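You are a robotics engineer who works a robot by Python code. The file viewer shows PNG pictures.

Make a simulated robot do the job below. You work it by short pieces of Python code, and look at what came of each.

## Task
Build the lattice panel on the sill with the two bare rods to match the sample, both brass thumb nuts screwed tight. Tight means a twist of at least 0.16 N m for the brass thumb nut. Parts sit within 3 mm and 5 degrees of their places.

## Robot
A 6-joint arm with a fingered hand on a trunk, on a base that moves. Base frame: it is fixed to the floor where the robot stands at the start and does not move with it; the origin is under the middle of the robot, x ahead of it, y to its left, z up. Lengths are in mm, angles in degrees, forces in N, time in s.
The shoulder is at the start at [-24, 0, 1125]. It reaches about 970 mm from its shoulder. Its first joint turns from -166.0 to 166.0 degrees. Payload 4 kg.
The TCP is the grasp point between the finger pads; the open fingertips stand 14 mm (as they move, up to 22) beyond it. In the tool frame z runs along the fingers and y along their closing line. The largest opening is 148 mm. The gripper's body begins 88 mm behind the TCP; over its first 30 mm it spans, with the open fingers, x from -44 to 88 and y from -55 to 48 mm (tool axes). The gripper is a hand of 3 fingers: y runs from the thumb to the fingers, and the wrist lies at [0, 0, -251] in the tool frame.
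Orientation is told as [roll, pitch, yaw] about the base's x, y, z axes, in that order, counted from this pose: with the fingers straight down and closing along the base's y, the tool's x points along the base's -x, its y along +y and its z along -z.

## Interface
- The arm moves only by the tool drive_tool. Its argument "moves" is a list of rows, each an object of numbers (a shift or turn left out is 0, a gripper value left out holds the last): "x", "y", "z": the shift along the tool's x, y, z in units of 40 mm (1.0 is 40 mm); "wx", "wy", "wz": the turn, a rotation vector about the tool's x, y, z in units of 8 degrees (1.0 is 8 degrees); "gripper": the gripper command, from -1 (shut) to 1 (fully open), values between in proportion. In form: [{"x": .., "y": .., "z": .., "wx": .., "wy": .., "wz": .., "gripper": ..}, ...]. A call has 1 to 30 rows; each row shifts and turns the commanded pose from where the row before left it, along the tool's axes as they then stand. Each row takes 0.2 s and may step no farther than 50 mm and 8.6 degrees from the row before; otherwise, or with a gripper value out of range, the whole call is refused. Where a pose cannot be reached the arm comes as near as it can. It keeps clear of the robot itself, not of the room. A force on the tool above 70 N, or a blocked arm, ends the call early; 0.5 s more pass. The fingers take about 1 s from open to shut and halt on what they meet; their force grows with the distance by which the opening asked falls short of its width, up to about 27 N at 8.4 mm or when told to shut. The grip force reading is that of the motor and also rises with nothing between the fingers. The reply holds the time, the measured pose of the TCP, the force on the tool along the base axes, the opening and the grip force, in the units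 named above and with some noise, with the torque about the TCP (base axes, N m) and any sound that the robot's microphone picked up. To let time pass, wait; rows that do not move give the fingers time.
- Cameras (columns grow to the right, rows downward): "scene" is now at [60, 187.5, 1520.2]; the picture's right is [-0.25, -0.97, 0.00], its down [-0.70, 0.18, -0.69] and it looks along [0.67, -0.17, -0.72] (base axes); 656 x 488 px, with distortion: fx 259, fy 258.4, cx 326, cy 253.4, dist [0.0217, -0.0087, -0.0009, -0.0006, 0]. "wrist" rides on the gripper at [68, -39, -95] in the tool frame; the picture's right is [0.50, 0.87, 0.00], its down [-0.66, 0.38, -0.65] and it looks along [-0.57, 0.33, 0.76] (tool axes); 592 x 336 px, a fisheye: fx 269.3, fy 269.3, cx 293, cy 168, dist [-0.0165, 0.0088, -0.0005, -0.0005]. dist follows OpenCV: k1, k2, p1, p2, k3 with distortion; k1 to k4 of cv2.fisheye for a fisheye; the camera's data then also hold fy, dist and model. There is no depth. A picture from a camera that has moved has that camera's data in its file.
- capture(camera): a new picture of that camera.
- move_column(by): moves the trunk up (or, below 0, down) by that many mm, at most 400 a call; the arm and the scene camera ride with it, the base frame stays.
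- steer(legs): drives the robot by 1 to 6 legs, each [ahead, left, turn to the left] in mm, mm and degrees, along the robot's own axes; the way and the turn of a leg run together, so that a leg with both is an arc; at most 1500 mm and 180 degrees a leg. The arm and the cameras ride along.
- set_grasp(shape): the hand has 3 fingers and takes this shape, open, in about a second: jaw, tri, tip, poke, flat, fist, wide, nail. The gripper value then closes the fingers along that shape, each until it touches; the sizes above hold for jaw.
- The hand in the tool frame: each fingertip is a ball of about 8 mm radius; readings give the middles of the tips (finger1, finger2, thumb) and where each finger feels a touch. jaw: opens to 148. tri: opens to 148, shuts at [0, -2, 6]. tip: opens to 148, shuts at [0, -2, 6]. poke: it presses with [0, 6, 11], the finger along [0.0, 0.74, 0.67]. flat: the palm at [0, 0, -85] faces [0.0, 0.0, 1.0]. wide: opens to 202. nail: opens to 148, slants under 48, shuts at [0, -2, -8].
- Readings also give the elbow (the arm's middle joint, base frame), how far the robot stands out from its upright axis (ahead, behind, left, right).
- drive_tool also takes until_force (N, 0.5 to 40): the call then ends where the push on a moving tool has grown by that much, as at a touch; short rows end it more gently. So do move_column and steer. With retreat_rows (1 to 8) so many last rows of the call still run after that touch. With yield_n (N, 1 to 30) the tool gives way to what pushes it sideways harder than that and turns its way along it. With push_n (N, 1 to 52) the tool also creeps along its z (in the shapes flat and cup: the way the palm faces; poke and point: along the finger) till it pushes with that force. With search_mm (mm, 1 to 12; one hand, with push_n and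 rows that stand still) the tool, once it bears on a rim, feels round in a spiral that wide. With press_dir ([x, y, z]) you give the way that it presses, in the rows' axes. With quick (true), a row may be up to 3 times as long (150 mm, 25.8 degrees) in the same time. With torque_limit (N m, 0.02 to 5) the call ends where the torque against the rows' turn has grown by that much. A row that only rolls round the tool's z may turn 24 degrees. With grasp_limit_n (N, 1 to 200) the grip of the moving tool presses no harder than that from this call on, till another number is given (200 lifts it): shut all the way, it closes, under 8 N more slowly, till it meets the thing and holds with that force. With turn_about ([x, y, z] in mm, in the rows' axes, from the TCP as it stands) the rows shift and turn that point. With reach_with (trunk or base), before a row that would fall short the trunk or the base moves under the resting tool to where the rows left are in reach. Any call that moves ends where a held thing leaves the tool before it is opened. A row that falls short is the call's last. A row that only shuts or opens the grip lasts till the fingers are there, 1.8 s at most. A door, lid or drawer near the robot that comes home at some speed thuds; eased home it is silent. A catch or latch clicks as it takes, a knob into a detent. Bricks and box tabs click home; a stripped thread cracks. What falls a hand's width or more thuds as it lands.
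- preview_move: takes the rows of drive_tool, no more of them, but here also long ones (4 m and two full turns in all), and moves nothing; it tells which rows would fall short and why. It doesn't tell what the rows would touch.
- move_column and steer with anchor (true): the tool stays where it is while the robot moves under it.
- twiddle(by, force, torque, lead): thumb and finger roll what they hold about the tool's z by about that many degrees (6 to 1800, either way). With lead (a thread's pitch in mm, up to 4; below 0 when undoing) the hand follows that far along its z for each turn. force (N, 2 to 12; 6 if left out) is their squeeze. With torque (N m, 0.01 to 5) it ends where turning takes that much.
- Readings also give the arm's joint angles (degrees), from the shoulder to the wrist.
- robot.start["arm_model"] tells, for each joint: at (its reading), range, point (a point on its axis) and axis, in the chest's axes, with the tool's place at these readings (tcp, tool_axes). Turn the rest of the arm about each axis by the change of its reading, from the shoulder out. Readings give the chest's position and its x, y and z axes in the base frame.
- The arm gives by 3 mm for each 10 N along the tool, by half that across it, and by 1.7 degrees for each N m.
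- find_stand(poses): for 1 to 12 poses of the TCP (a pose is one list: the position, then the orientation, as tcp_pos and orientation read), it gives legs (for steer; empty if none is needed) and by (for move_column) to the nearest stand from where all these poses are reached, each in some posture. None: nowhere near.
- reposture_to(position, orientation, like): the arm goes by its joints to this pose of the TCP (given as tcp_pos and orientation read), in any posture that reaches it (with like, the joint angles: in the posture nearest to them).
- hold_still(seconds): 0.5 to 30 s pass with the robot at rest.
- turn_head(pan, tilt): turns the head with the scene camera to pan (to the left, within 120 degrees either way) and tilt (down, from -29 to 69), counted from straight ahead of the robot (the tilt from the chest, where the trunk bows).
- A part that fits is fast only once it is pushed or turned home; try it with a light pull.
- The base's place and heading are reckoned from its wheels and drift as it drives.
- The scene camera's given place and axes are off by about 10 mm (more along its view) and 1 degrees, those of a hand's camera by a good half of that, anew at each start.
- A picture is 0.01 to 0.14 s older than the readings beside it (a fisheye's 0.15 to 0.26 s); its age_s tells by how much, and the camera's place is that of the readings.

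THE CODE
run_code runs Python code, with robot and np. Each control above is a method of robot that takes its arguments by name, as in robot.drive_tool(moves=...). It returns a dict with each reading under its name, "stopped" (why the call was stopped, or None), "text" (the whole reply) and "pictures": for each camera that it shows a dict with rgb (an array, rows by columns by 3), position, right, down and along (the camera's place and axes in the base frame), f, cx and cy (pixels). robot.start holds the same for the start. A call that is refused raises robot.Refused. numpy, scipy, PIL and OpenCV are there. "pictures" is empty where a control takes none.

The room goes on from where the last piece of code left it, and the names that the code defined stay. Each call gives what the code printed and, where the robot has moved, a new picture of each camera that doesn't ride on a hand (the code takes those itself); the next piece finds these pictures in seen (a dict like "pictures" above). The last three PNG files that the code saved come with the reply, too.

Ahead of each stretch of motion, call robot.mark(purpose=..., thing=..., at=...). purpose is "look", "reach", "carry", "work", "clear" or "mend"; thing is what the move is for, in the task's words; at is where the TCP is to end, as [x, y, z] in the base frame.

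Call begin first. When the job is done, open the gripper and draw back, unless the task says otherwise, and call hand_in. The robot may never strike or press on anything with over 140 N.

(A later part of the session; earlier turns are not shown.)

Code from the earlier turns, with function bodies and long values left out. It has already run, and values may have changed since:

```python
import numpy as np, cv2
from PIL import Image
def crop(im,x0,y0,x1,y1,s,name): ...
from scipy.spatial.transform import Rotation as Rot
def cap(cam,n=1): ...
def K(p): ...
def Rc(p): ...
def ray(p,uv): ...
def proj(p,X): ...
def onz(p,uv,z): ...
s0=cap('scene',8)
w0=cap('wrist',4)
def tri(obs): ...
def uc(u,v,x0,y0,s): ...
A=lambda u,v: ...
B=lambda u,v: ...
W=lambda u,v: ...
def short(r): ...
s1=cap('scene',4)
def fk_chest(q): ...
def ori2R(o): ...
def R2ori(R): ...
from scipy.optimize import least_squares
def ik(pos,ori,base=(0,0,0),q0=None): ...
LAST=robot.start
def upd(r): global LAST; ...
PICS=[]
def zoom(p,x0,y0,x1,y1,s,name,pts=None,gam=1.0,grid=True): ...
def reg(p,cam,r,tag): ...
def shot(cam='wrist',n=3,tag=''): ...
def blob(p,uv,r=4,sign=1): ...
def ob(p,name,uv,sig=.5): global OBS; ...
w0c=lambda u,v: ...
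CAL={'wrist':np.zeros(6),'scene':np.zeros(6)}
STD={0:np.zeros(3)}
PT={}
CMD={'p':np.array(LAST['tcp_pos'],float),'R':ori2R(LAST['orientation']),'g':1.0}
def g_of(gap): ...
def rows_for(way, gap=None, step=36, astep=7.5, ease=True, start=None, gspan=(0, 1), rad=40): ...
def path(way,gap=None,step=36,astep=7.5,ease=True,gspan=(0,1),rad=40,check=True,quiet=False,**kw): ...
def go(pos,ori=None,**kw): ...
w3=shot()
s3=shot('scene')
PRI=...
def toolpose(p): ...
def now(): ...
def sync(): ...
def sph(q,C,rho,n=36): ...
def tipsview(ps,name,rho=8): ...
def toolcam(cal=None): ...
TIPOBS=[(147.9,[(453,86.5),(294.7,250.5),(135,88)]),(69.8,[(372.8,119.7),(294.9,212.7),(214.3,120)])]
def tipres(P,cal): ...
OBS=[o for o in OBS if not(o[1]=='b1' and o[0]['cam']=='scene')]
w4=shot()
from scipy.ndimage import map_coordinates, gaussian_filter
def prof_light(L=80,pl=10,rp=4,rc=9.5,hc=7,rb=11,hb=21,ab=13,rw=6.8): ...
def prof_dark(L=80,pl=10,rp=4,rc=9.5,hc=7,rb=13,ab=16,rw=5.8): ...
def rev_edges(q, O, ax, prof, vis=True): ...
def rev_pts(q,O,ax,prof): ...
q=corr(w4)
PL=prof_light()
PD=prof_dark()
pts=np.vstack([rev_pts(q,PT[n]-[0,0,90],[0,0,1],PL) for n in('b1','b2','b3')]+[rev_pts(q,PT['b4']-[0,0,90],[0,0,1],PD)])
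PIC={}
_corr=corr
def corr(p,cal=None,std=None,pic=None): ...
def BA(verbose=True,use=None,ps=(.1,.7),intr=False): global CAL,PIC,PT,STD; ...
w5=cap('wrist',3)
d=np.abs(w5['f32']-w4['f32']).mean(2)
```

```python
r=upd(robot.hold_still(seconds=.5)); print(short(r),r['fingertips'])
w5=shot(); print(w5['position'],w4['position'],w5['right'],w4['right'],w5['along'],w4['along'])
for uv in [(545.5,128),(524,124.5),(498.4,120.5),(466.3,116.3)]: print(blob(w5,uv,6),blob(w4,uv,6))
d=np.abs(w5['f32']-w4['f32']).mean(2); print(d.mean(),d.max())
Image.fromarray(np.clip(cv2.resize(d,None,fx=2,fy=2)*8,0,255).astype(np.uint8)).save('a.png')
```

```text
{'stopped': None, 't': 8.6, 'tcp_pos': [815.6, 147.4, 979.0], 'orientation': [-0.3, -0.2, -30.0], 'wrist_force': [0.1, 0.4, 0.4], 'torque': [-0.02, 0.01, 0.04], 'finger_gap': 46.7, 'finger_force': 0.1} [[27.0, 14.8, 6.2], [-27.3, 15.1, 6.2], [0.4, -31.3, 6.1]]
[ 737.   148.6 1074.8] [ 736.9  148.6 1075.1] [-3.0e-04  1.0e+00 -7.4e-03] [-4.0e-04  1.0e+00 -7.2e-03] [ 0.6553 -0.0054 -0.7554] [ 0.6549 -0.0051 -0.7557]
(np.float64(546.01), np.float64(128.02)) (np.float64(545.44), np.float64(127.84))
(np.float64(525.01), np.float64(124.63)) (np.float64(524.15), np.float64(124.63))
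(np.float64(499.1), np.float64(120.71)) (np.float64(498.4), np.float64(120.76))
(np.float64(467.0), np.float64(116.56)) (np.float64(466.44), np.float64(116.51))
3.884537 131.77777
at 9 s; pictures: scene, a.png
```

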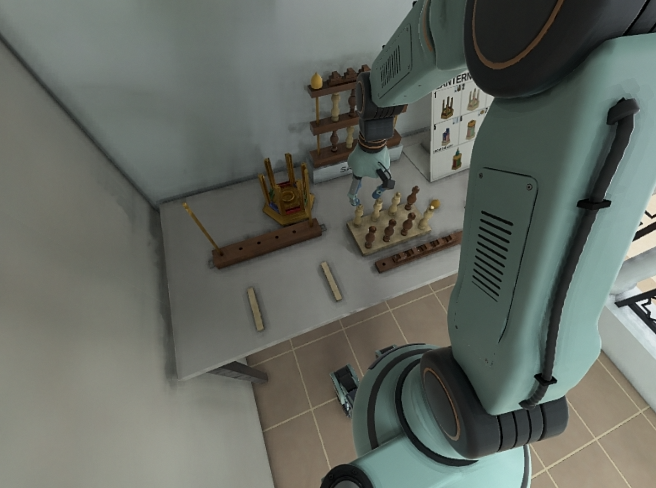

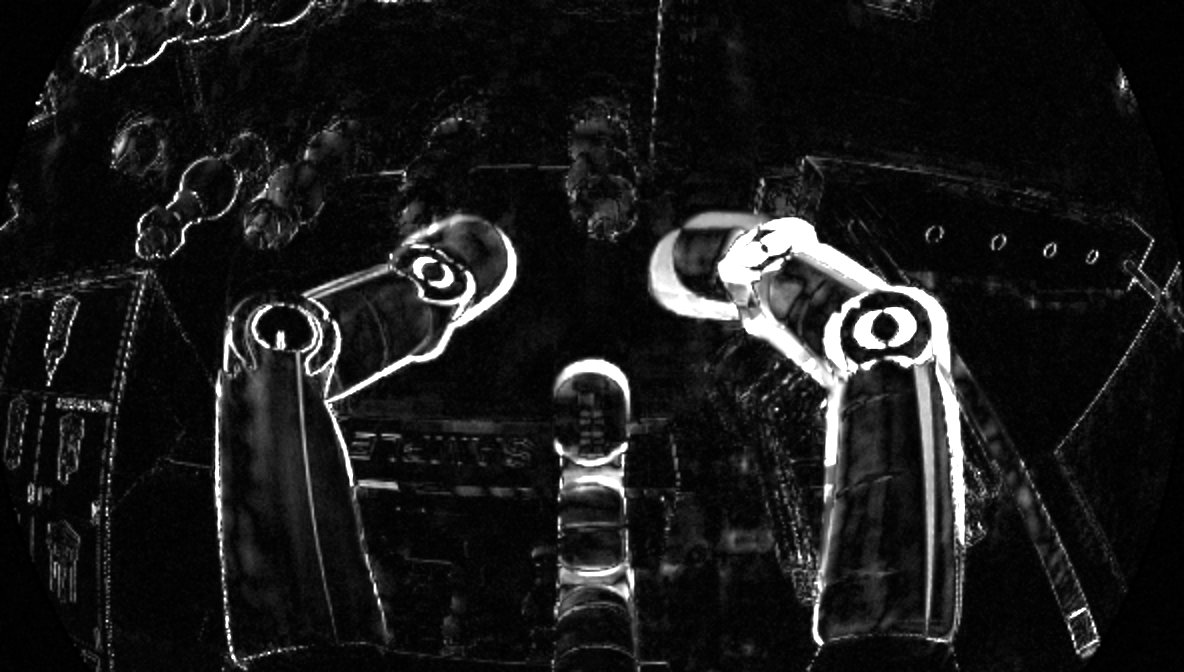

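```python
def track(pa,pb,uv,R=7,guess=None):
    a=pa['f32'].mean(2).astype(np.float32); b=pb['f32'].mean(2).astype(np.float32)
    yy,xx=np.mgrid[-R:R+1,-R:R+1]; Ta=map_coordinates(a,[uv[1]+yy,uv[0]+xx],order=3,mode='nearest'); Ta=(Ta-Ta.mean())/Ta.std()
    def f(d):
        T=map_coordinates(b,[d[1]+yy,d[0]+xx],order=1,mode='nearest'); return ((T-T.mean())/T.std()-Ta).ravel()
    return least_squares(f,np.array(uv if guess is None else guess,float),diff_step=1e-3).x
for o in list(OBS):
    if o[0] is w4: ob(w5,o[1],track(w4,w5,o[2]) if o[1][0]!='h' else blob(w5,o[2],6),o[3])
OBS=[o for o in OBS if o[0] is not w4]
for p in PICS: p['ps']=(.25,1.5)
for p in (w0,s0,s1,w5,s3): p['ps']=(.03,.2)
def look(cam='wrist',n=3,wait=.5):
    if wait: upd(robot.hold_still(seconds=wait))
    p=shot(cam,n); p['ps']=(.03,.2); return p
import inspect
_src='''
def BA(verbose=True,use=None):
    global CAL,STD,PT,PIC
    O=[o for o in OBS if use is None or use(o)]
    names=sorted({o[1] for o in O}); 
    for n in names:
        if n not in PT:
            oo=[(corr(o[0]),o[2]) for o in O if o[1]==n]
            PT[n]=tri(oo)[0] if len(oo)>1 else onz(oo[0][0],oo[0][1],860)[0]
    sk=sorted(STD); pics={o[0]['id']:o[0] for o in O}; by={k:[o for o in O if o[0]['id']==k] for k in pics}; pk=sorted(pics)
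    x0=np.r_[CAL['wrist'],CAL['scene'],np.concatenate([STD[k] for k in sk]),np.concatenate([PIC.get(k,np.zeros(6)) for k in pk]),np.concatenate([PT[n] for n in names])]
    b0=12+3*len(sk); b=b0+6*len(pk)
    UV={k:np.array([o[2] for o in by[k]]) for k in pk}; SG={k:np.array([o[3] for o in by[k]])*(2 if pics[k]['cam']=='scene' else 1) for k in pk}
    def un(x):
        return {'wrist':x[:6],'scene':x[6:12]},{k:x[12+3*i:15+3*i] for i,k in enumerate(sk)},{k:x[b0+6*i:b0+6*i+6] for i,k in enumerate(pk)},{n:x[b+3*i:b+3*i+3] for i,n in enumerate(names)}
    cache={}
    def f(x,det=False):
        cal,std,pic,pt=un(x); res=[];D=[]
        for k,p in pics.items():
            X=np.array([pt[o[1]] for o in by[k]]); key=(k,cal[p['cam']].tobytes(),pic[k].tobytes(),std[p['stand']].tobytes() if p['stand'] in std else 0,X.tobytes())
            if key not in cache: cache[key]=proj(corr(p,cal,std,pic),X)-UV[k]
            e=cache[key]; res.append((e/SG[k][:,None]).ravel())
            if det: D+=[(p['id'],o[1],ee.round(2).tolist()) for o,ee in zip(by[k],e)]
        if det: return D
        res+= [cal['wrist']/np.array([.5,.5,.5,4,4,4]),cal['scene']/np.array([1,1,1,8,8,14])]+[std[k]/np.array([8,8,.6]) for k in sk]+[pic[k]/np.repeat(pics[k]['ps'],3) for k in pk]
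        res+=[np.atleast_1d(g({**PT,**pt},cal)) for g in PRI]
        res.append((x[b:]-x0[b:])/300)
        return np.concatenate(res)
    s=least_squares(f,x0,loss='soft_l1',f_scale=2,x_scale='jac',max_nfev=30)
    cal,std,pic,pt=un(s.x); CAL=cal; STD=std; PT.update(pt); PIC.update(pic)
    sd=np.sqrt(np.diag(np.linalg.pinv(s.jac.T@s.jac))); sc,ss,spc,sp=un(sd)
    if verbose:
        print('cost',round(s.cost,1),'n',len(s.fun)); 
        for k in cal: print(k,cal[k].round(2),sc[k].round(2))
        print({k:v.round(2).tolist() for k,v in std.items()})
        for k in pk[-4:]: print('pic',k,pics[k]['cam'],pic[k].round(2))
        for n in names:
            if verbose is True or n in verbose: print(n,pt[n].round(1),sp[n].round(1))
        print([d for d in f(s.x,True) if np.hypot(*d[2])>.8 and d[0]>=pk[-min(4,len(pk))]])
    return f(s.x,True)
'''
exec(_src)
ob(w3,'b1',(282.7,80.3),.8); ob(w3,'b2',(220.8,81.3),.8)
_=BA()
def edges_along(p,uv,nrm,R=2.5,sig=.6):
    if 'sm' not in p: p['sm']=np.stack([gaussian_filter(np.log(p['f32'][...,c]+12),sig) for c in range(3)],-1)
    s=np.arange(-R-.5,R+.51,.25); tg=np.c_[-nrm[:,1],nrm[:,0]]; V=0
    for o in(-.8,0,.8):
        Q=uv[:,None]+nrm[:,None]*s[None,:,None]+tg[:,None]*o
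        V=V+np.stack([map_coordinates(p['sm'][...,c],[Q[...,1],Q[...,0]],order=1,mode='nearest') for c in range(3)],-1)/3
    D=V[:,4:]-V[:,:-4]; lum=D.mean(2); G=np.sqrt(lum**2+9*((D-lum[...,None])**2).mean(2)); ss=s[2:-2]
    k=(G*np.exp(-ss**2/(2*(1.3*R)**2))).argmax(1); ok=(k>0)&(k<len(ss)-1); ii=np.arange(len(k)); gm=G[ii,k]
    Wt=np.clip(G-.6*gm[:,None],0,None)*(np.abs(ss[None]-ss[k][:,None])<1.3); off=(Wt*ss).sum(1)/np.maximum(Wt.sum(1),1e-9)
    return off,gm*ok
def fingermask(p):
    if 'fm' not in p:
        f=cv2.GaussianBlur(p['f32'],(0,0),1); m=((f[...,2]>f[...,0]*1.22+3)|(f[...,1]>f[...,0]*1.13+3)).astype(np.uint8)
        m=cv2.morphologyEx(m,cv2.MORPH_OPEN,np.ones((3,3))); m=cv2.morphologyEx(m,cv2.MORPH_CLOSE,np.ones((9,9)))
        yy,xx=np.mgrid[:m.shape[0],:m.shape[1]]; m|=(np.hypot(xx-296,yy-168)>292).astype(np.uint8)
        p['fm']=cv2.dilate(m,np.ones((7,7)))>0
    return p['fm']
def edgefit(model,x0,prior,pics,Rs=(3,2,1.5,1.2),gmin=.03,mask=True):
    # model(x,p,vis)-> P3,N3,ok ; prior(x)-> residuals
    x=np.array(x0,float)
    for R in Rs:
        T=[]
        for p in pics:
            q=corr(p); P,N,ok=model(x,p,q,True); uv=proj(q,P); n=proj(q,P+N*.3)-uv; n/=np.linalg.norm(n,axis=1)[:,None]+1e-12
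            H,Wd=p['f32'].shape[:2]; ok=ok&(uv[:,0]>3)&(uv[:,0]<Wd-4)&(uv[:,1]>2)&(uv[:,1]<H-3)
            if mask and p['cam']=='wrist': ok&=~fingermask(p)[np.clip(uv[:,1],0,H-1).astype(int),np.clip(uv[:,0],0,Wd-1).astype(int)]
            idx=np.where(ok)[0]; off,g=edges_along(p,uv[idx],n[idx],R); k=g>gmin; idx=idx[k]
            T.append((p,q,idx,uv[idx]+n[idx]*off[k,None],n[idx],np.sqrt(np.clip(g[k]/.12,0,1))))
        def f(x):
            return np.concatenate([((proj(q,model(x,p,q,False)[0][idx])-t)*n).sum(1)*w/.5 for p,q,idx,t,n,w in T]+[prior(x)])
        s=least_squares(f,x,loss='soft_l1',f_scale=1,x_scale='jac',diff_step=None,max_nfev=15); x=s.x
    m=sum(len(t[2]) for t in T); sd=np.sqrt(np.diag(np.linalg.pinv(s.jac.T@s.jac)))*2
    return x,sd,(m,round(float(np.median(np.abs(s.fun[:m]))*.5),2)),T
```

```text
cost 23.4 n 326
wrist [ 0.09  0.34  0.48 -1.7  -1.74 -1.79] [0.1  0.14 0.1  0.42 0.65 1.63]
scene [-0.9  -0.15  0.3   0.09  1.61  0.72] [0.32 0.29 0.2  4.09 4.73 4.17]
{0: [3.41, 4.81, 0.56]}
pic 4 wrist [-0.   -0.    0.    0.   -0.01  0.  ]
pic 5 wrist [-0.14 -0.    0.05 -0.15  0.42  1.12]
pic 6 scene [-0.    0.   -0.   -0.   -0.01 -0.  ]
pic 8 wrist [ 0.01  0.   -0.01 -0.03 -0.   -0.03]
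b1 [814.5 152.6 931.3] [1.2 0.4 1.7]
b2 [813.9  91.3 931.3] [1.2 0.6 1.8]
b3 [813.1  31.3 931.3] [1.2 0.9 1.7]
b4 [812.  -28.8 931.3] [1.2 1.3 1.7]
f3 [732.6  31.5 931.3] [1.1 0.9 1.7]
f4 [731.3 -28.6 931.3] [1.1 1.3 1.7]
h1 [858.4 504.3 847.5] [1.6 2.4 2.3]
h2 [857.6 450.1 847.5] [1.6 2.  2.3]
h3 [856.9 395.8 847.5] [1.5 1.7 2.3]
h4 [856.2 341.5 847.5] [1.5 1.3 2.3]
nut1 [ 796.1 -124.2  829.6] [1.6 2.1 2.9]
nut2 [ 697.8 -661.9  830.2] [10.1 12.8 12.7]
postFL [933.5 352.  967.5] [6.8 5.1 7.7]
postFR [932.9 287.8 965.6] [6.4 4.  6.6]
rodL [859.1 558.6 847.5] [1.7 2.7 2.3]
rodLtop [ 859.1  558.5 1069.8] [1.7 2.7 1.6]
rodR [855.4 287.3 847.5] [1.5 1.  2.3]
rodRtop [ 855.3  287.4 1069.8] [1.5 1.  1.6]
tL [662.2 136.4 835.2] [1.3 1.1 2.8]
tR [ 658.2 -133.2  835.1] [2.8 1.4 4. ]
[(5, 'f3', [-0.04, 0.85]), (5, 'b1', [0.56, -1.55]), (5, 'b2', [0.59, -0.65])]
at 9 s; pictures: none, as the robot has not moved
```

```python
def prof_gen(kind,L,pl,rp,rt,rc,hc,rb,hb,ab,rw):
    # fixed number of samples so that fits are smooth
    d=np.r_[np.linspace(-pl,-pl+3,7),np.linspace(-pl+3.3,-.05,12),np.linspace(0,hc,14),np.linspace(hc+.05,L/2,90)]
    bul=rb*np.sqrt(np.clip(1-((d-(hb if kind=='L' else L/2))/ab)**2,0,1))
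    r=np.where(d<0,np.minimum(rp,rt+(d+pl)*(rp-rt)/3),np.where(d<=hc+1e-6,rc,np.maximum(rw,bul)))
    h=np.r_[d,L-d[-2::-1]]; r=np.r_[r,r[-2::-1]]
    return h,r,[(0,rc),(hc,rc),(L-hc,rc),(L,rc),(L+pl,rt)]
def rev_edges(q,O,ax,prof,vis=True):
    h,r,circ=prof; ax=np.array(ax,float)/np.linalg.norm(ax); c=q['position']-O; Hc=c@ax; e1=c-Hc*ax; rho=np.linalg.norm(e1); e1/=rho; e2=np.cross(ax,e1)
    dr=np.gradient(r,h); i=np.arange(1,len(h)-1,2); cs=(r[i]-dr[i]*(h[i]-Hc))/rho; ok=(np.abs(cs)<1)&(np.abs(dr[i])<3)&(np.abs(np.gradient(dr,h)[i])<1)
    ph=np.arccos(np.clip(cs,-1,1))
    H=[h[i],h[i]];Rr=[r[i],r[i]];PH=[ph,-ph];OK=[ok,ok];KD=[np.zeros(len(i)),np.zeros(len(i))];DR=[dr[i],dr[i]]
    for j,(hh,rr) in enumerate(circ):
        n=14 if j==len(circ)-1 else 36; a=np.linspace(0,2*np.pi,n,endpoint=False); H.append(np.full(n,hh));Rr.append(np.full(n,rr));PH.append(a);OK.append(np.ones(n,bool));KD.append(np.ones(n));DR.append(np.zeros(n))
    H,Rr,PH,OK,KD,DR=map(np.concatenate,(H,Rr,PH,OK,KD,DR))
    Pl=np.c_[Rr*np.cos(PH),Rr*np.sin(PH),H]
    if vis:
        d=np.array([rho,0,Hc])-Pl; d/=np.linalg.norm(d,axis=1)[:,None]; s=np.arange(1,80,.7)
        Q=Pl[:,None]+d[:,None]*s[None,:,None]; ins=np.hypot(Q[...,0],Q[...,1])<np.interp(Q[...,2],h,r,left=0,right=0)-.25
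        OK&=~ins.any(1)&(H>=0)
    M=np.c_[e1,e2,ax]
    N=np.c_[np.cos(PH),np.sin(PH),-DR]; T=np.c_[-np.sin(PH),np.cos(PH),0*PH]
    P3=O+Pl@M.T; v=P3-q['position']
    N3=np.where(KD[:,None]>0,np.cross(T@M.T,v),N@M.T); N3/=np.linalg.norm(N3,axis=1)[:,None]
    return P3,N3,OK
SP=['b1','b2','b3','b4','f3','f4']; KIND={'b1':'L','b2':'L','b3':'L','b4':'D','f1':'D','f2':'D','f3':'D','f4':'L'}
def profs(x): 
    L,pl,rp,rt,rc,hc=x[:6]; return {'L':prof_gen('L',L,pl,rp,rt,rc,hc,*x[6:10]),'D':prof_gen('D',L,pl,rp,rt,rc,hc,x[10],0,x[11],x[12])}
def mdl(x,p,q,vis):
    pr=profs(x); o=[rev_edges(q,np.array([x[14+2*i],x[15+2*i],x[13]]),[0,0,1],pr[KIND[n]],vis) for i,n in enumerate(SP)]
    return [np.concatenate(a) for a in zip(*o)]
x0=np.r_[85,10,4.8,3,10,7,12,22,14,7.5,13,16,6,931.3-95,np.concatenate([PT[n][:2] for n in SP])]
sg=np.r_[6,2,1,1,1,2,1,3,3,1,1,3,1,6,np.ones(12)*3]
x,sd,inf,T=edgefit(mdl,x0,lambda x:(x-x0)/sg,[w5,w3],Rs=(3,2.5,2,1.5,1.2))
print(x.round(1),sd.round(1),inf); XS=x.copy(); PROF=profs(x)
def show(model,x,p,box,s,name,gam=.8):
    q=corr(p); P,N,ok=model(x,p,q,True); return zoom(p,*box,s,name,pts=proj(q,P[ok]),gam=gam)
show(mdl,x,w5,(30,0,200,135),8,'a.png');show(mdl,x,w5,(190,45,330,135),9,'b.png');_=show(mdl,x,w3,(95,0,305,100),6,'c.png')
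```

```text
[ 85.7  11.8   4.8   3.5  10.5   6.   12.3  23.5  14.2   7.4  13.9  15.5
   7.7 835.4 814.4 152.6 813.4  92.  812.6  31.6 812.2 -29.2 732.1  32.6
 731.4 -28. ] [0.4 0.2 0.1 0.1 0.1 0.3 0.1 0.2 0.3 0.1 0.2 0.6 0.1 0.7 0.2 0.1 0.2 0.2
 0.2 0.3 0.2 0.5 0.1 0.3 0.1 0.5] (2045, 0.28)
at 9 s; pictures: a.png, b.png, c.png
```

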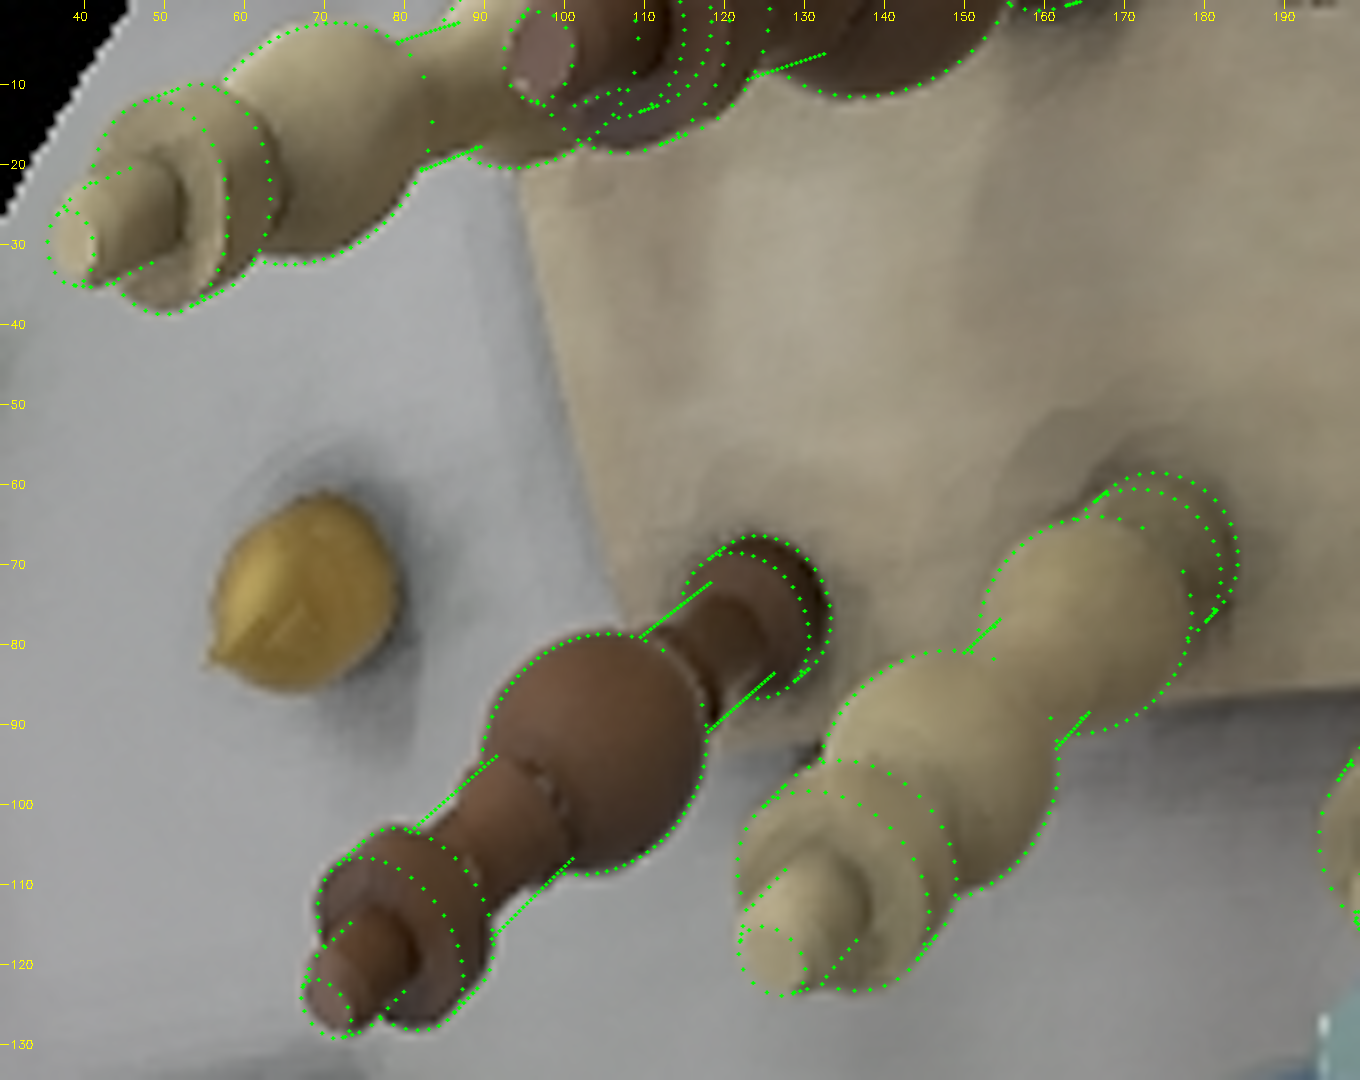

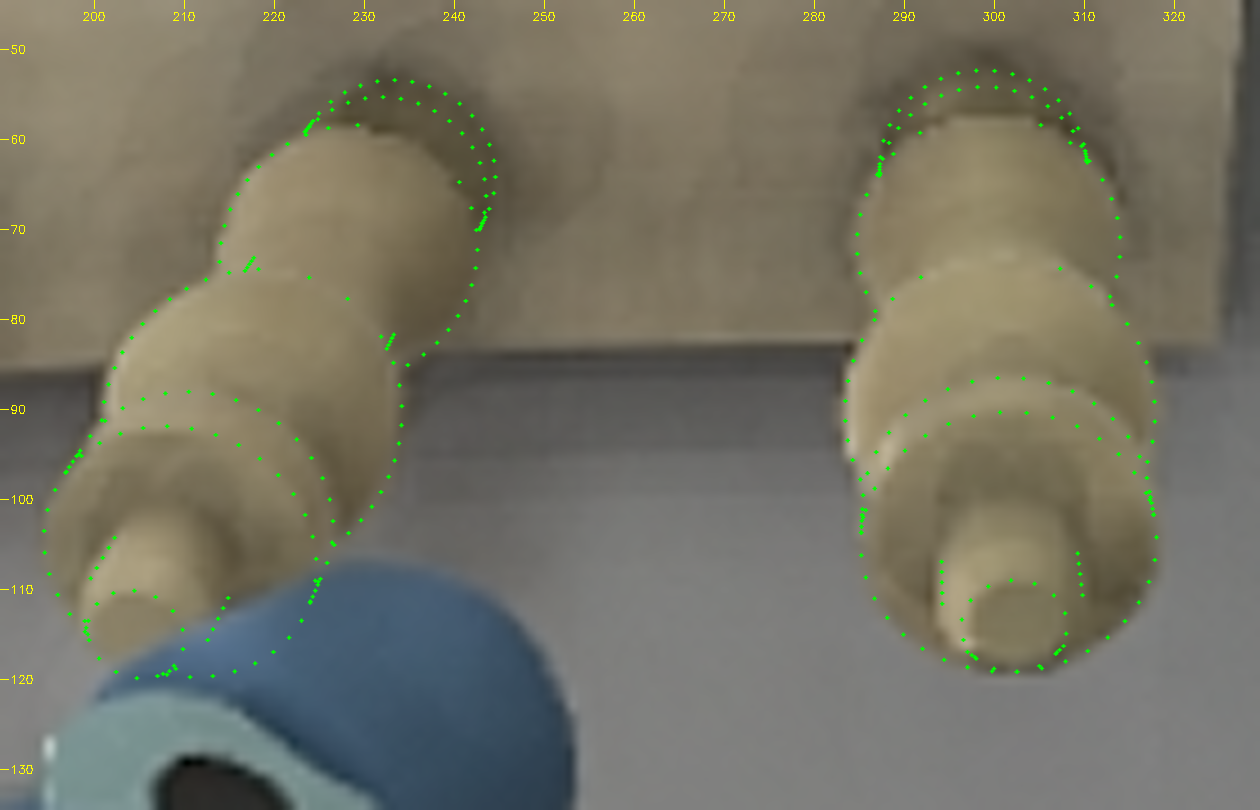

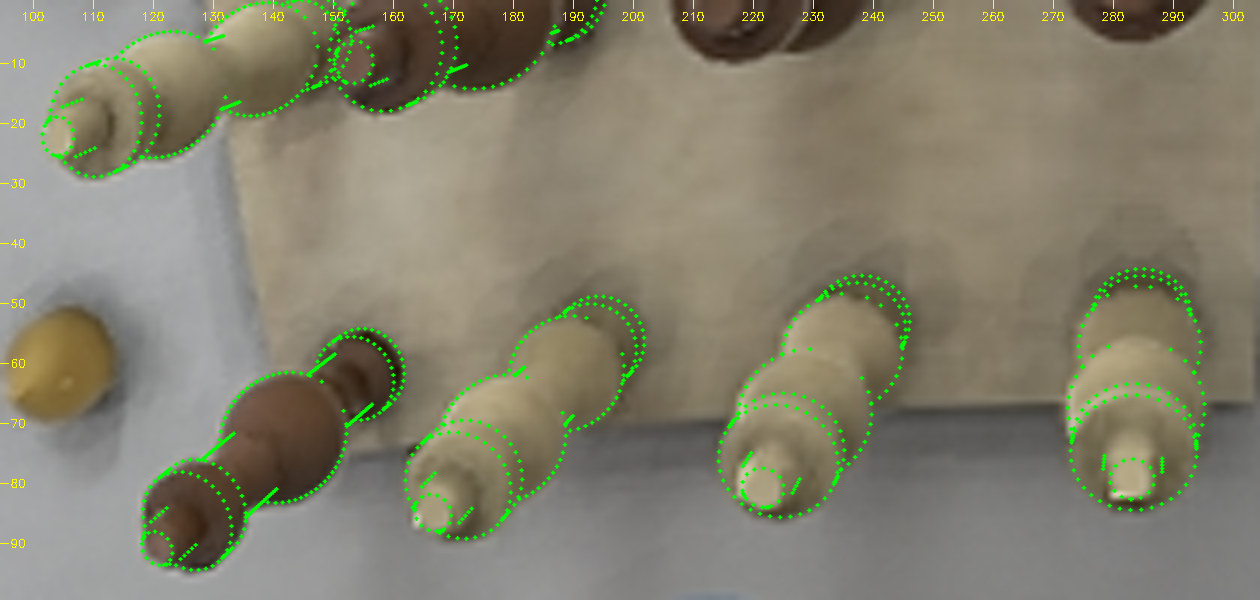

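```python
ICMD={'p':np.array([814.2,150.2,979.7]),'R':ori2R([-.2,-.14,-29.92])}
_drive=robot.drive_tool
LOG=[]
def drive(rows,**kw):
    r=upd(robot.drive_tool(moves=rows,**kw))
    if r['stopped']:
        ICMD['p'],ICMD['R']=now()
    else:
        for w in rows:
            ICMD['p']=ICMD['p']+ICMD['R']@np.array([w.get(k,0) for k in 'xyz'])*40
            ICMD['R']=ICMD['R']@Rot.from_rotvec(np.radians(8*np.array([w.get(k,0) for k in('wx','wy','wz')]))).as_matrix()
    for w in rows:
        if 'gripper' in w: CMD['g']=w['gripper']
    return r
def err():
    p,R=now(); e=np.r_[p-ICMD['p'],np.degrees(Rot.from_matrix(R@ICMD['R'].T).as_rotvec())]; LOG.append((p,e,LAST['joint angles'])); return e
def status():
    p,R=now(); e=err()
    print('t',LAST['t'],'stop',LAST['stopped'],'| pose',p.round(1),R2ori(R).round(2),'err',e.round(2),'F',LAST['wrist_force'],'T',LAST['torque'],'gap',LAST['finger_gap'],LAST['finger_force'])
def path(way,gap=None,step=36,astep=7.5,ease=True,gspan=(0,1),rad=40,check=True,quiet=False,frm='meas',tail=0,**kw):
    st=now() if frm=='meas' else (ICMD['p'],ICMD['R'])
    rows,pp,RR=rows_for(way,gap,step,astep,ease,st,gspan,rad)
    rows+=[{'x':0.}]*tail
    assert len(rows)<=30,len(rows)
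    if check:
        pv=robot.preview_move(moves=rows)
        if not pv['text'].startswith('every row'): print('PREVIEW',pv['text']); raise RuntimeError('short')
    r=drive(rows,**kw)
    if not quiet: status()
    return r
status()
r=path([((814.4,152.6,950),(0,0,-30)),((814.4,152.6,903.5),None)],step=22,rad=15)
w6=look(); status()
def fitsp(p,kind,O,ax=(0,0,1),sg=(2,2,.01,.02,.02),Rs=(3,2,1.5,1.2),hg=0):
    # fits base point (shoulder) and tilt; params: point at height hg on the axis
    ax=np.array(ax,float)/ax[2]; x0=np.r_[np.array(O)+ax*hg,ax[:2]]
    def m(x,p,q,vis):
        a=np.r_[x[3:5],1]; a/=np.linalg.norm(a); return rev_edges(q,x[:3]-a*hg,a,PROF[kind],vis)
    x,sd,inf,T=edgefit(m,x0,lambda x:(x-x0)/np.array(sg),p if isinstance(p,list) else [p],Rs=Rs)
    a=np.r_[x[3:5],1]; a/=np.linalg.norm(a)
    return dict(O=x[:3]-a*hg,ax=a,x=x,sd=sd,inf=inf,m=m)
f=fitsp(w6,'L',[814.4,152.6,835.4],sg=(2,2,2,.001,.001)); print(f['O'].round(1),f['sd'].round(2),f['inf'])
zoom(w6,0,0,592,336,2,'a.png',gam=.8); _=show(f['m'],f['x'],w6,(230,70,360,240),6,'b.png')
```

```text
t 8.6 stop None | pose [815.1 147.9 979.7] [ -0.35  -0.25 -29.98] err [ 0.87 -2.28 -0.04 -0.18 -0.02 -0.06] F [0.1, 0.4, 0.4] T [-0.02, 0.01, 0.04] gap 46.7 0.1
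t 10.0 stop None | pose [814.3 154.2 901.3] [  0.07   0.37 -29.99] err [ 0.82 -0.91 -2.24  0.06  0.27 -0.06] F [-0.1, -0.1, -0.3] T [0.0, 0.01, 0.03] gap 46.7 0.2
t 10.5 stop None | pose [814.3 154.2 901.9] [  0.08   0.33 -29.99] err [ 0.79 -0.92 -1.69  0.05  0.23 -0.05] F [-0.5, 0.7, 0.1] T [0.03, 0.0, -0.03] gap 46.7 0.0
[814.5 152.5 835.4] [0.28 0.1  0.39 0.   0.  ] (206, 0.26)
at 11 s; pictures: scene, a.png, b.png
```

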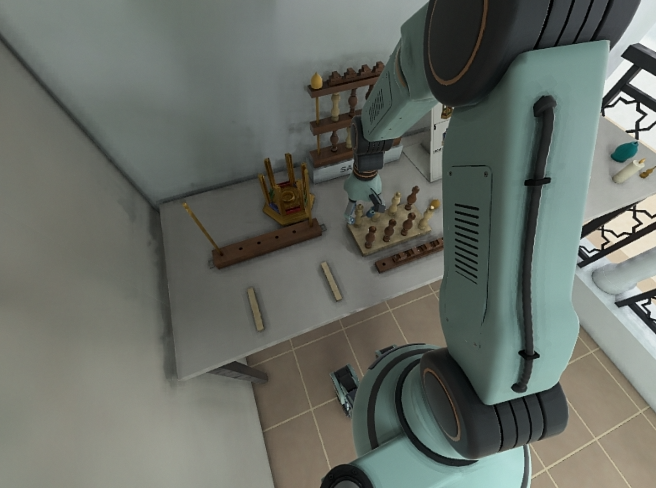

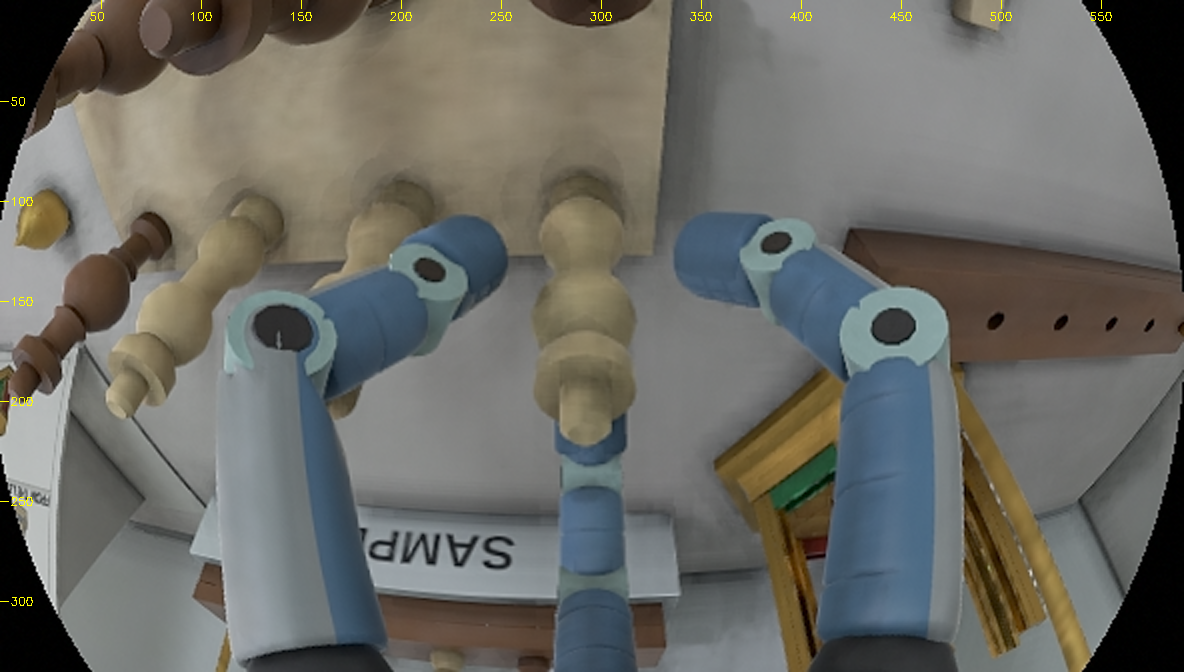

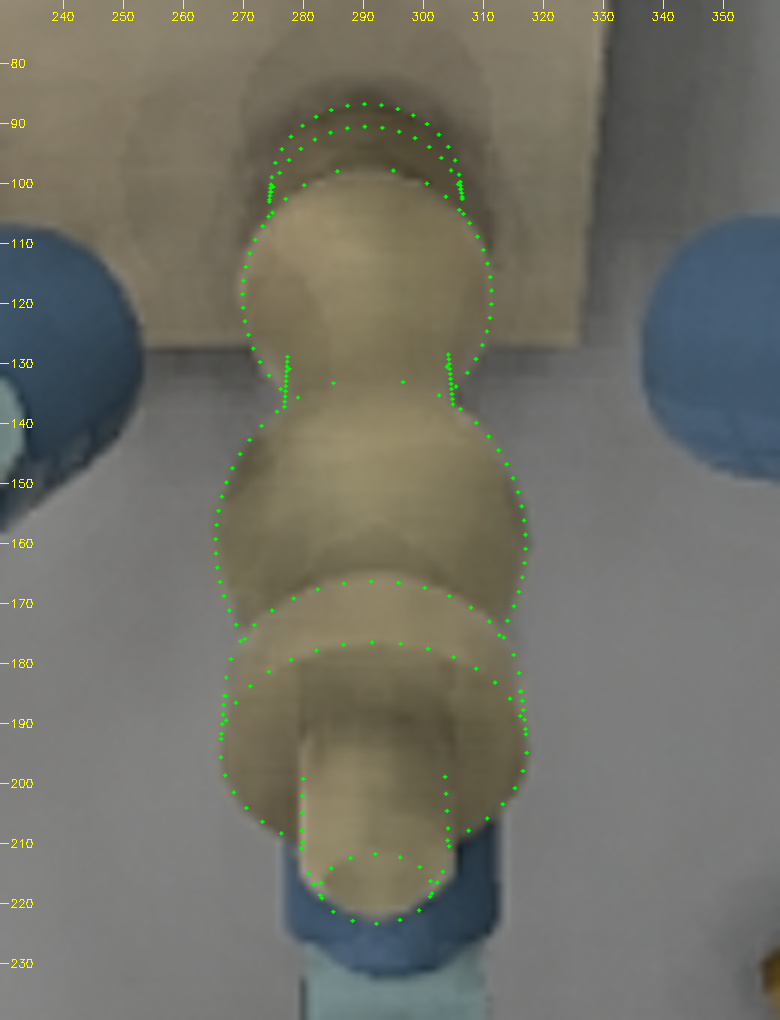

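```python
def addholes(p,names=('h1','h2','h3','h4'),sig=.2,dia=9.5):
    q=corr(p)
    for n in names:
        uv=proj(q,PT[n])[0]; d=np.linalg.norm(PT[n]-q['position']); r=p['f']*dia/2/d*1.25+1.8
        if not(r+2<uv[0]<p['f32'].shape[1]-r-2 and r+2<uv[1]<p['f32'].shape[0]-r-2): continue
        if p['cam']=='wrist' and fingermask(p)[int(uv[1]),int(uv[0])]: continue
        b=blob(p,uv,r); ob(p,n,b,sig); print(n,np.round(np.array(b)-uv,2),end=' ')
    print()
addholes(w6)
r=path([((814.4,152.5,903.2),(0,0,-30))],gap=32,ease=False,tail=1)
r=drive([{'gripper':-1}],grasp_limit_n=15); print(r['text'])
w7=look(); status()
f7=fitsp(w7,'L',[814.4,152.6,835.4],sg=(2,2,.5,.03,.03)); print(f7['O'].round(1),np.degrees(f7['ax'][:2]).round(2),f7['sd'].round(2),f7['inf'])
zoom(w7,0,0,592,336,2,'a.png',gam=.8); _=show(f7['m'],f7['x'],w7,(230,70,360,240),6,'b.png')
```

```text
h1 [-0.69  0.04] h2 [-0.36 -0.27] h3 [-0.62 -0.18] h4 [-0.49 -0.21] 
t 11.4 stop None | pose [814.4 153.2 903.3] [  0.2   -0.15 -29.97] err [ 0.78 -0.22 -1.57  0.15 -0.01 -0.02] F [-0.1, 1.2, -0.5] T [-0.03, -0.01, 0.0] gap 33.4 2.8
t: 12.1
tcp_pos: [815.9, 154.0, 903.8]
orientation: [0.2, -0.2, -30.0]
wrist_force: [0.8, 0.5, 0.1]
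mean force: [0.04, -0.23, -0.27]
torque: [0.0, 0.01, 0.0]
finger_gap: 26.0
finger_force: 0.1
shape: jaw
fingertips: [[18.8, 11.5, 6.4], [-13.4, 8.0, 5.6], [0.6, -24.7, 6.0]]
joint angles: [9.8, 26.5, 0.0, 110.6, 2.4, 35.2, -71.5]
elbow: [589.8, 199.2, 1413.6]
joints allow a turn about the tool's z of: [240.0, -100.0]
trunk travel left (down, up): [-275.0, 42.0]
robot x, y, heading: [378.1, 227.8, 0.1]
stands out: [500.0, 278.0, 351.0, 260.0]
chest position: [318.8, 230.7, 1128.8]
chest axes: [[0.9912, 0.0034, -0.1322], [-0.0034, 1.0, 0.0], [0.1322, 0.0004, 0.9912]]
head pan, tilt: [-22.1, 60.1]
t 12.8 stop None | pose [814.5 153.2 903.3] [  0.21  -0.16 -29.97] err [ 0.89 -0.22 -1.56  0.15 -0.01 -0.02] F [0.8, -0.5, 0.8] T [-0.06, 0.01, 0.0] gap 20.8 0.1
[814.1 153.2 835.8] [ 0.31 -0.37] [0.44 0.2  0.94 0.01 0.  ] (89, 0.36)
at 13 s; pictures: scene, a.png, b.png
```

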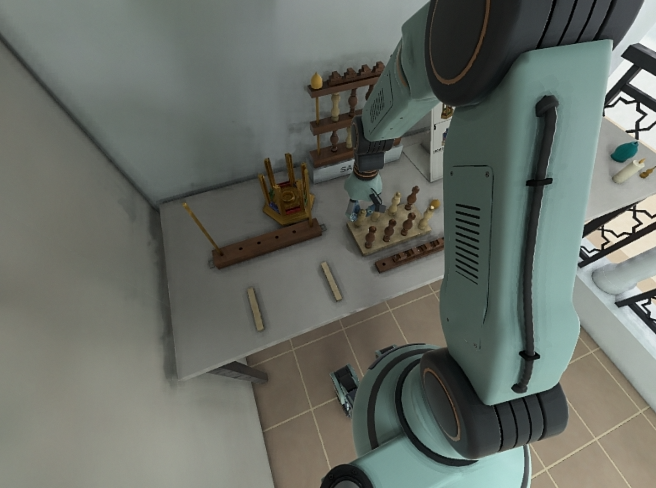

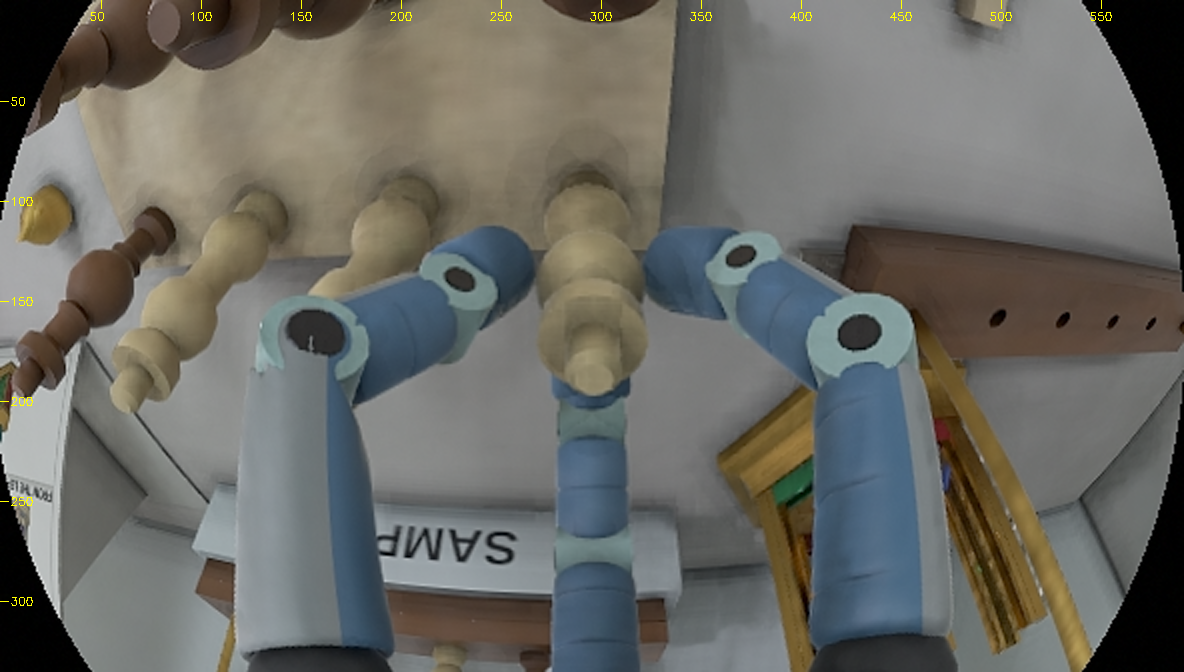

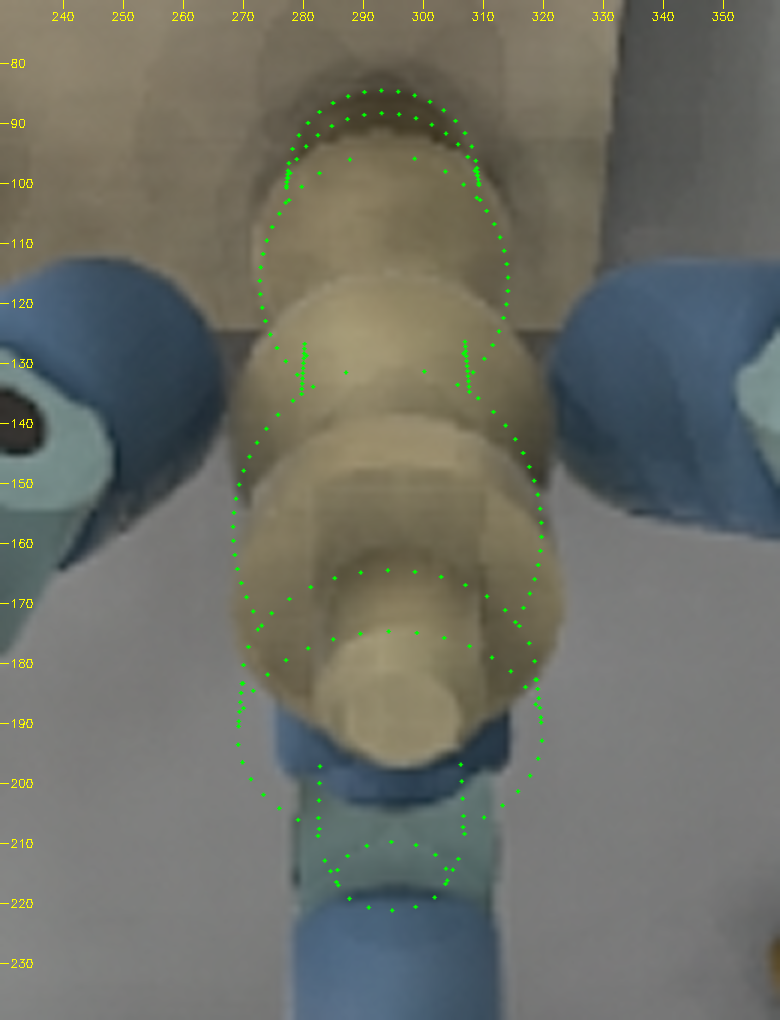

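```python
print(LAST['fingertips'])
r=upd(robot.hold_still(seconds=1)); print(r['text'])
w7=look(wait=0)
zoom(w7,200,60,400,260,5,'a.png',gam=.8)
```

```text
[[16.2, 9.3, 4.5], [-2.0, 0.8, 4.0], [-0.1, -20.8, 5.8]]
t: 13.8
tcp_pos: [815.9, 154.0, 903.8]
orientation: [0.2, -0.2, -30.0]
wrist_force: [0.2, 0.5, 0.2]
mean force: [-0.34, 0.07, 0.09]
torque: [-0.03, 0.0, 0.01]
finger_gap: 0.1
finger_force: 2.8
shape: jaw
fingertips: [[8.9, 4.5, 6.7], [-3.8, 3.4, 7.4], [0.4, -9.0, 6.8]]
joint angles: [9.8, 26.5, 0.0, 110.6, 2.4, 35.2, -71.5]
elbow: [589.8, 199.2, 1413.6]
trunk travel left (down, up): [-275.0, 42.0]
robot x, y, heading: [378.1, 227.8, 0.1]
stands out: [495.0, 278.0, 351.0, 260.0]
chest position: [318.8, 230.7, 1128.8]
chest axes: [[0.9912, 0.0034, -0.1322], [-0.0034, 1.0, 0.0], [0.1322, 0.0004, 0.9912]]
head pan, tilt: [-22.1, 60.1]
at 14 s; pictures: scene, a.png
```

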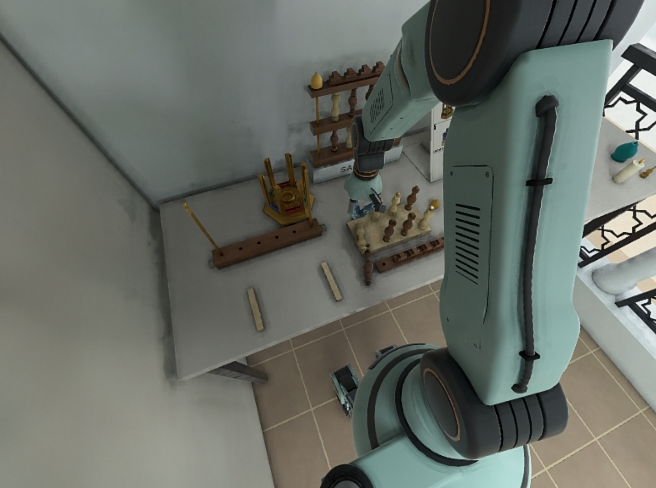

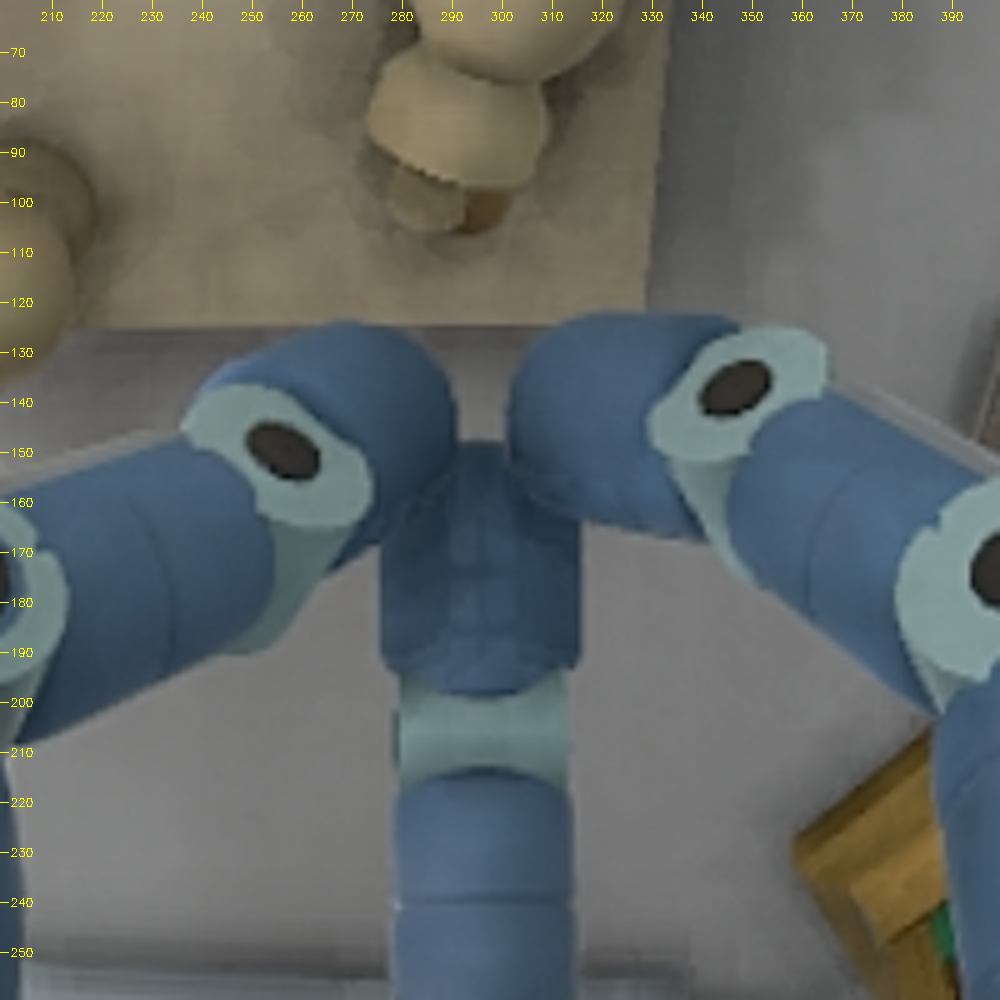

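```python
w8=shot(n=2); s8=shot('scene',4)
print(robot.capture(camera='scene')['text'])
zoom(w8,0,0,592,336,2,'a.png',gam=.8); zoom(s8,310,170,480,320,7,'b.png',gam=.7)
```

```text
taken
at 14 s; pictures: a.png, b.png
```

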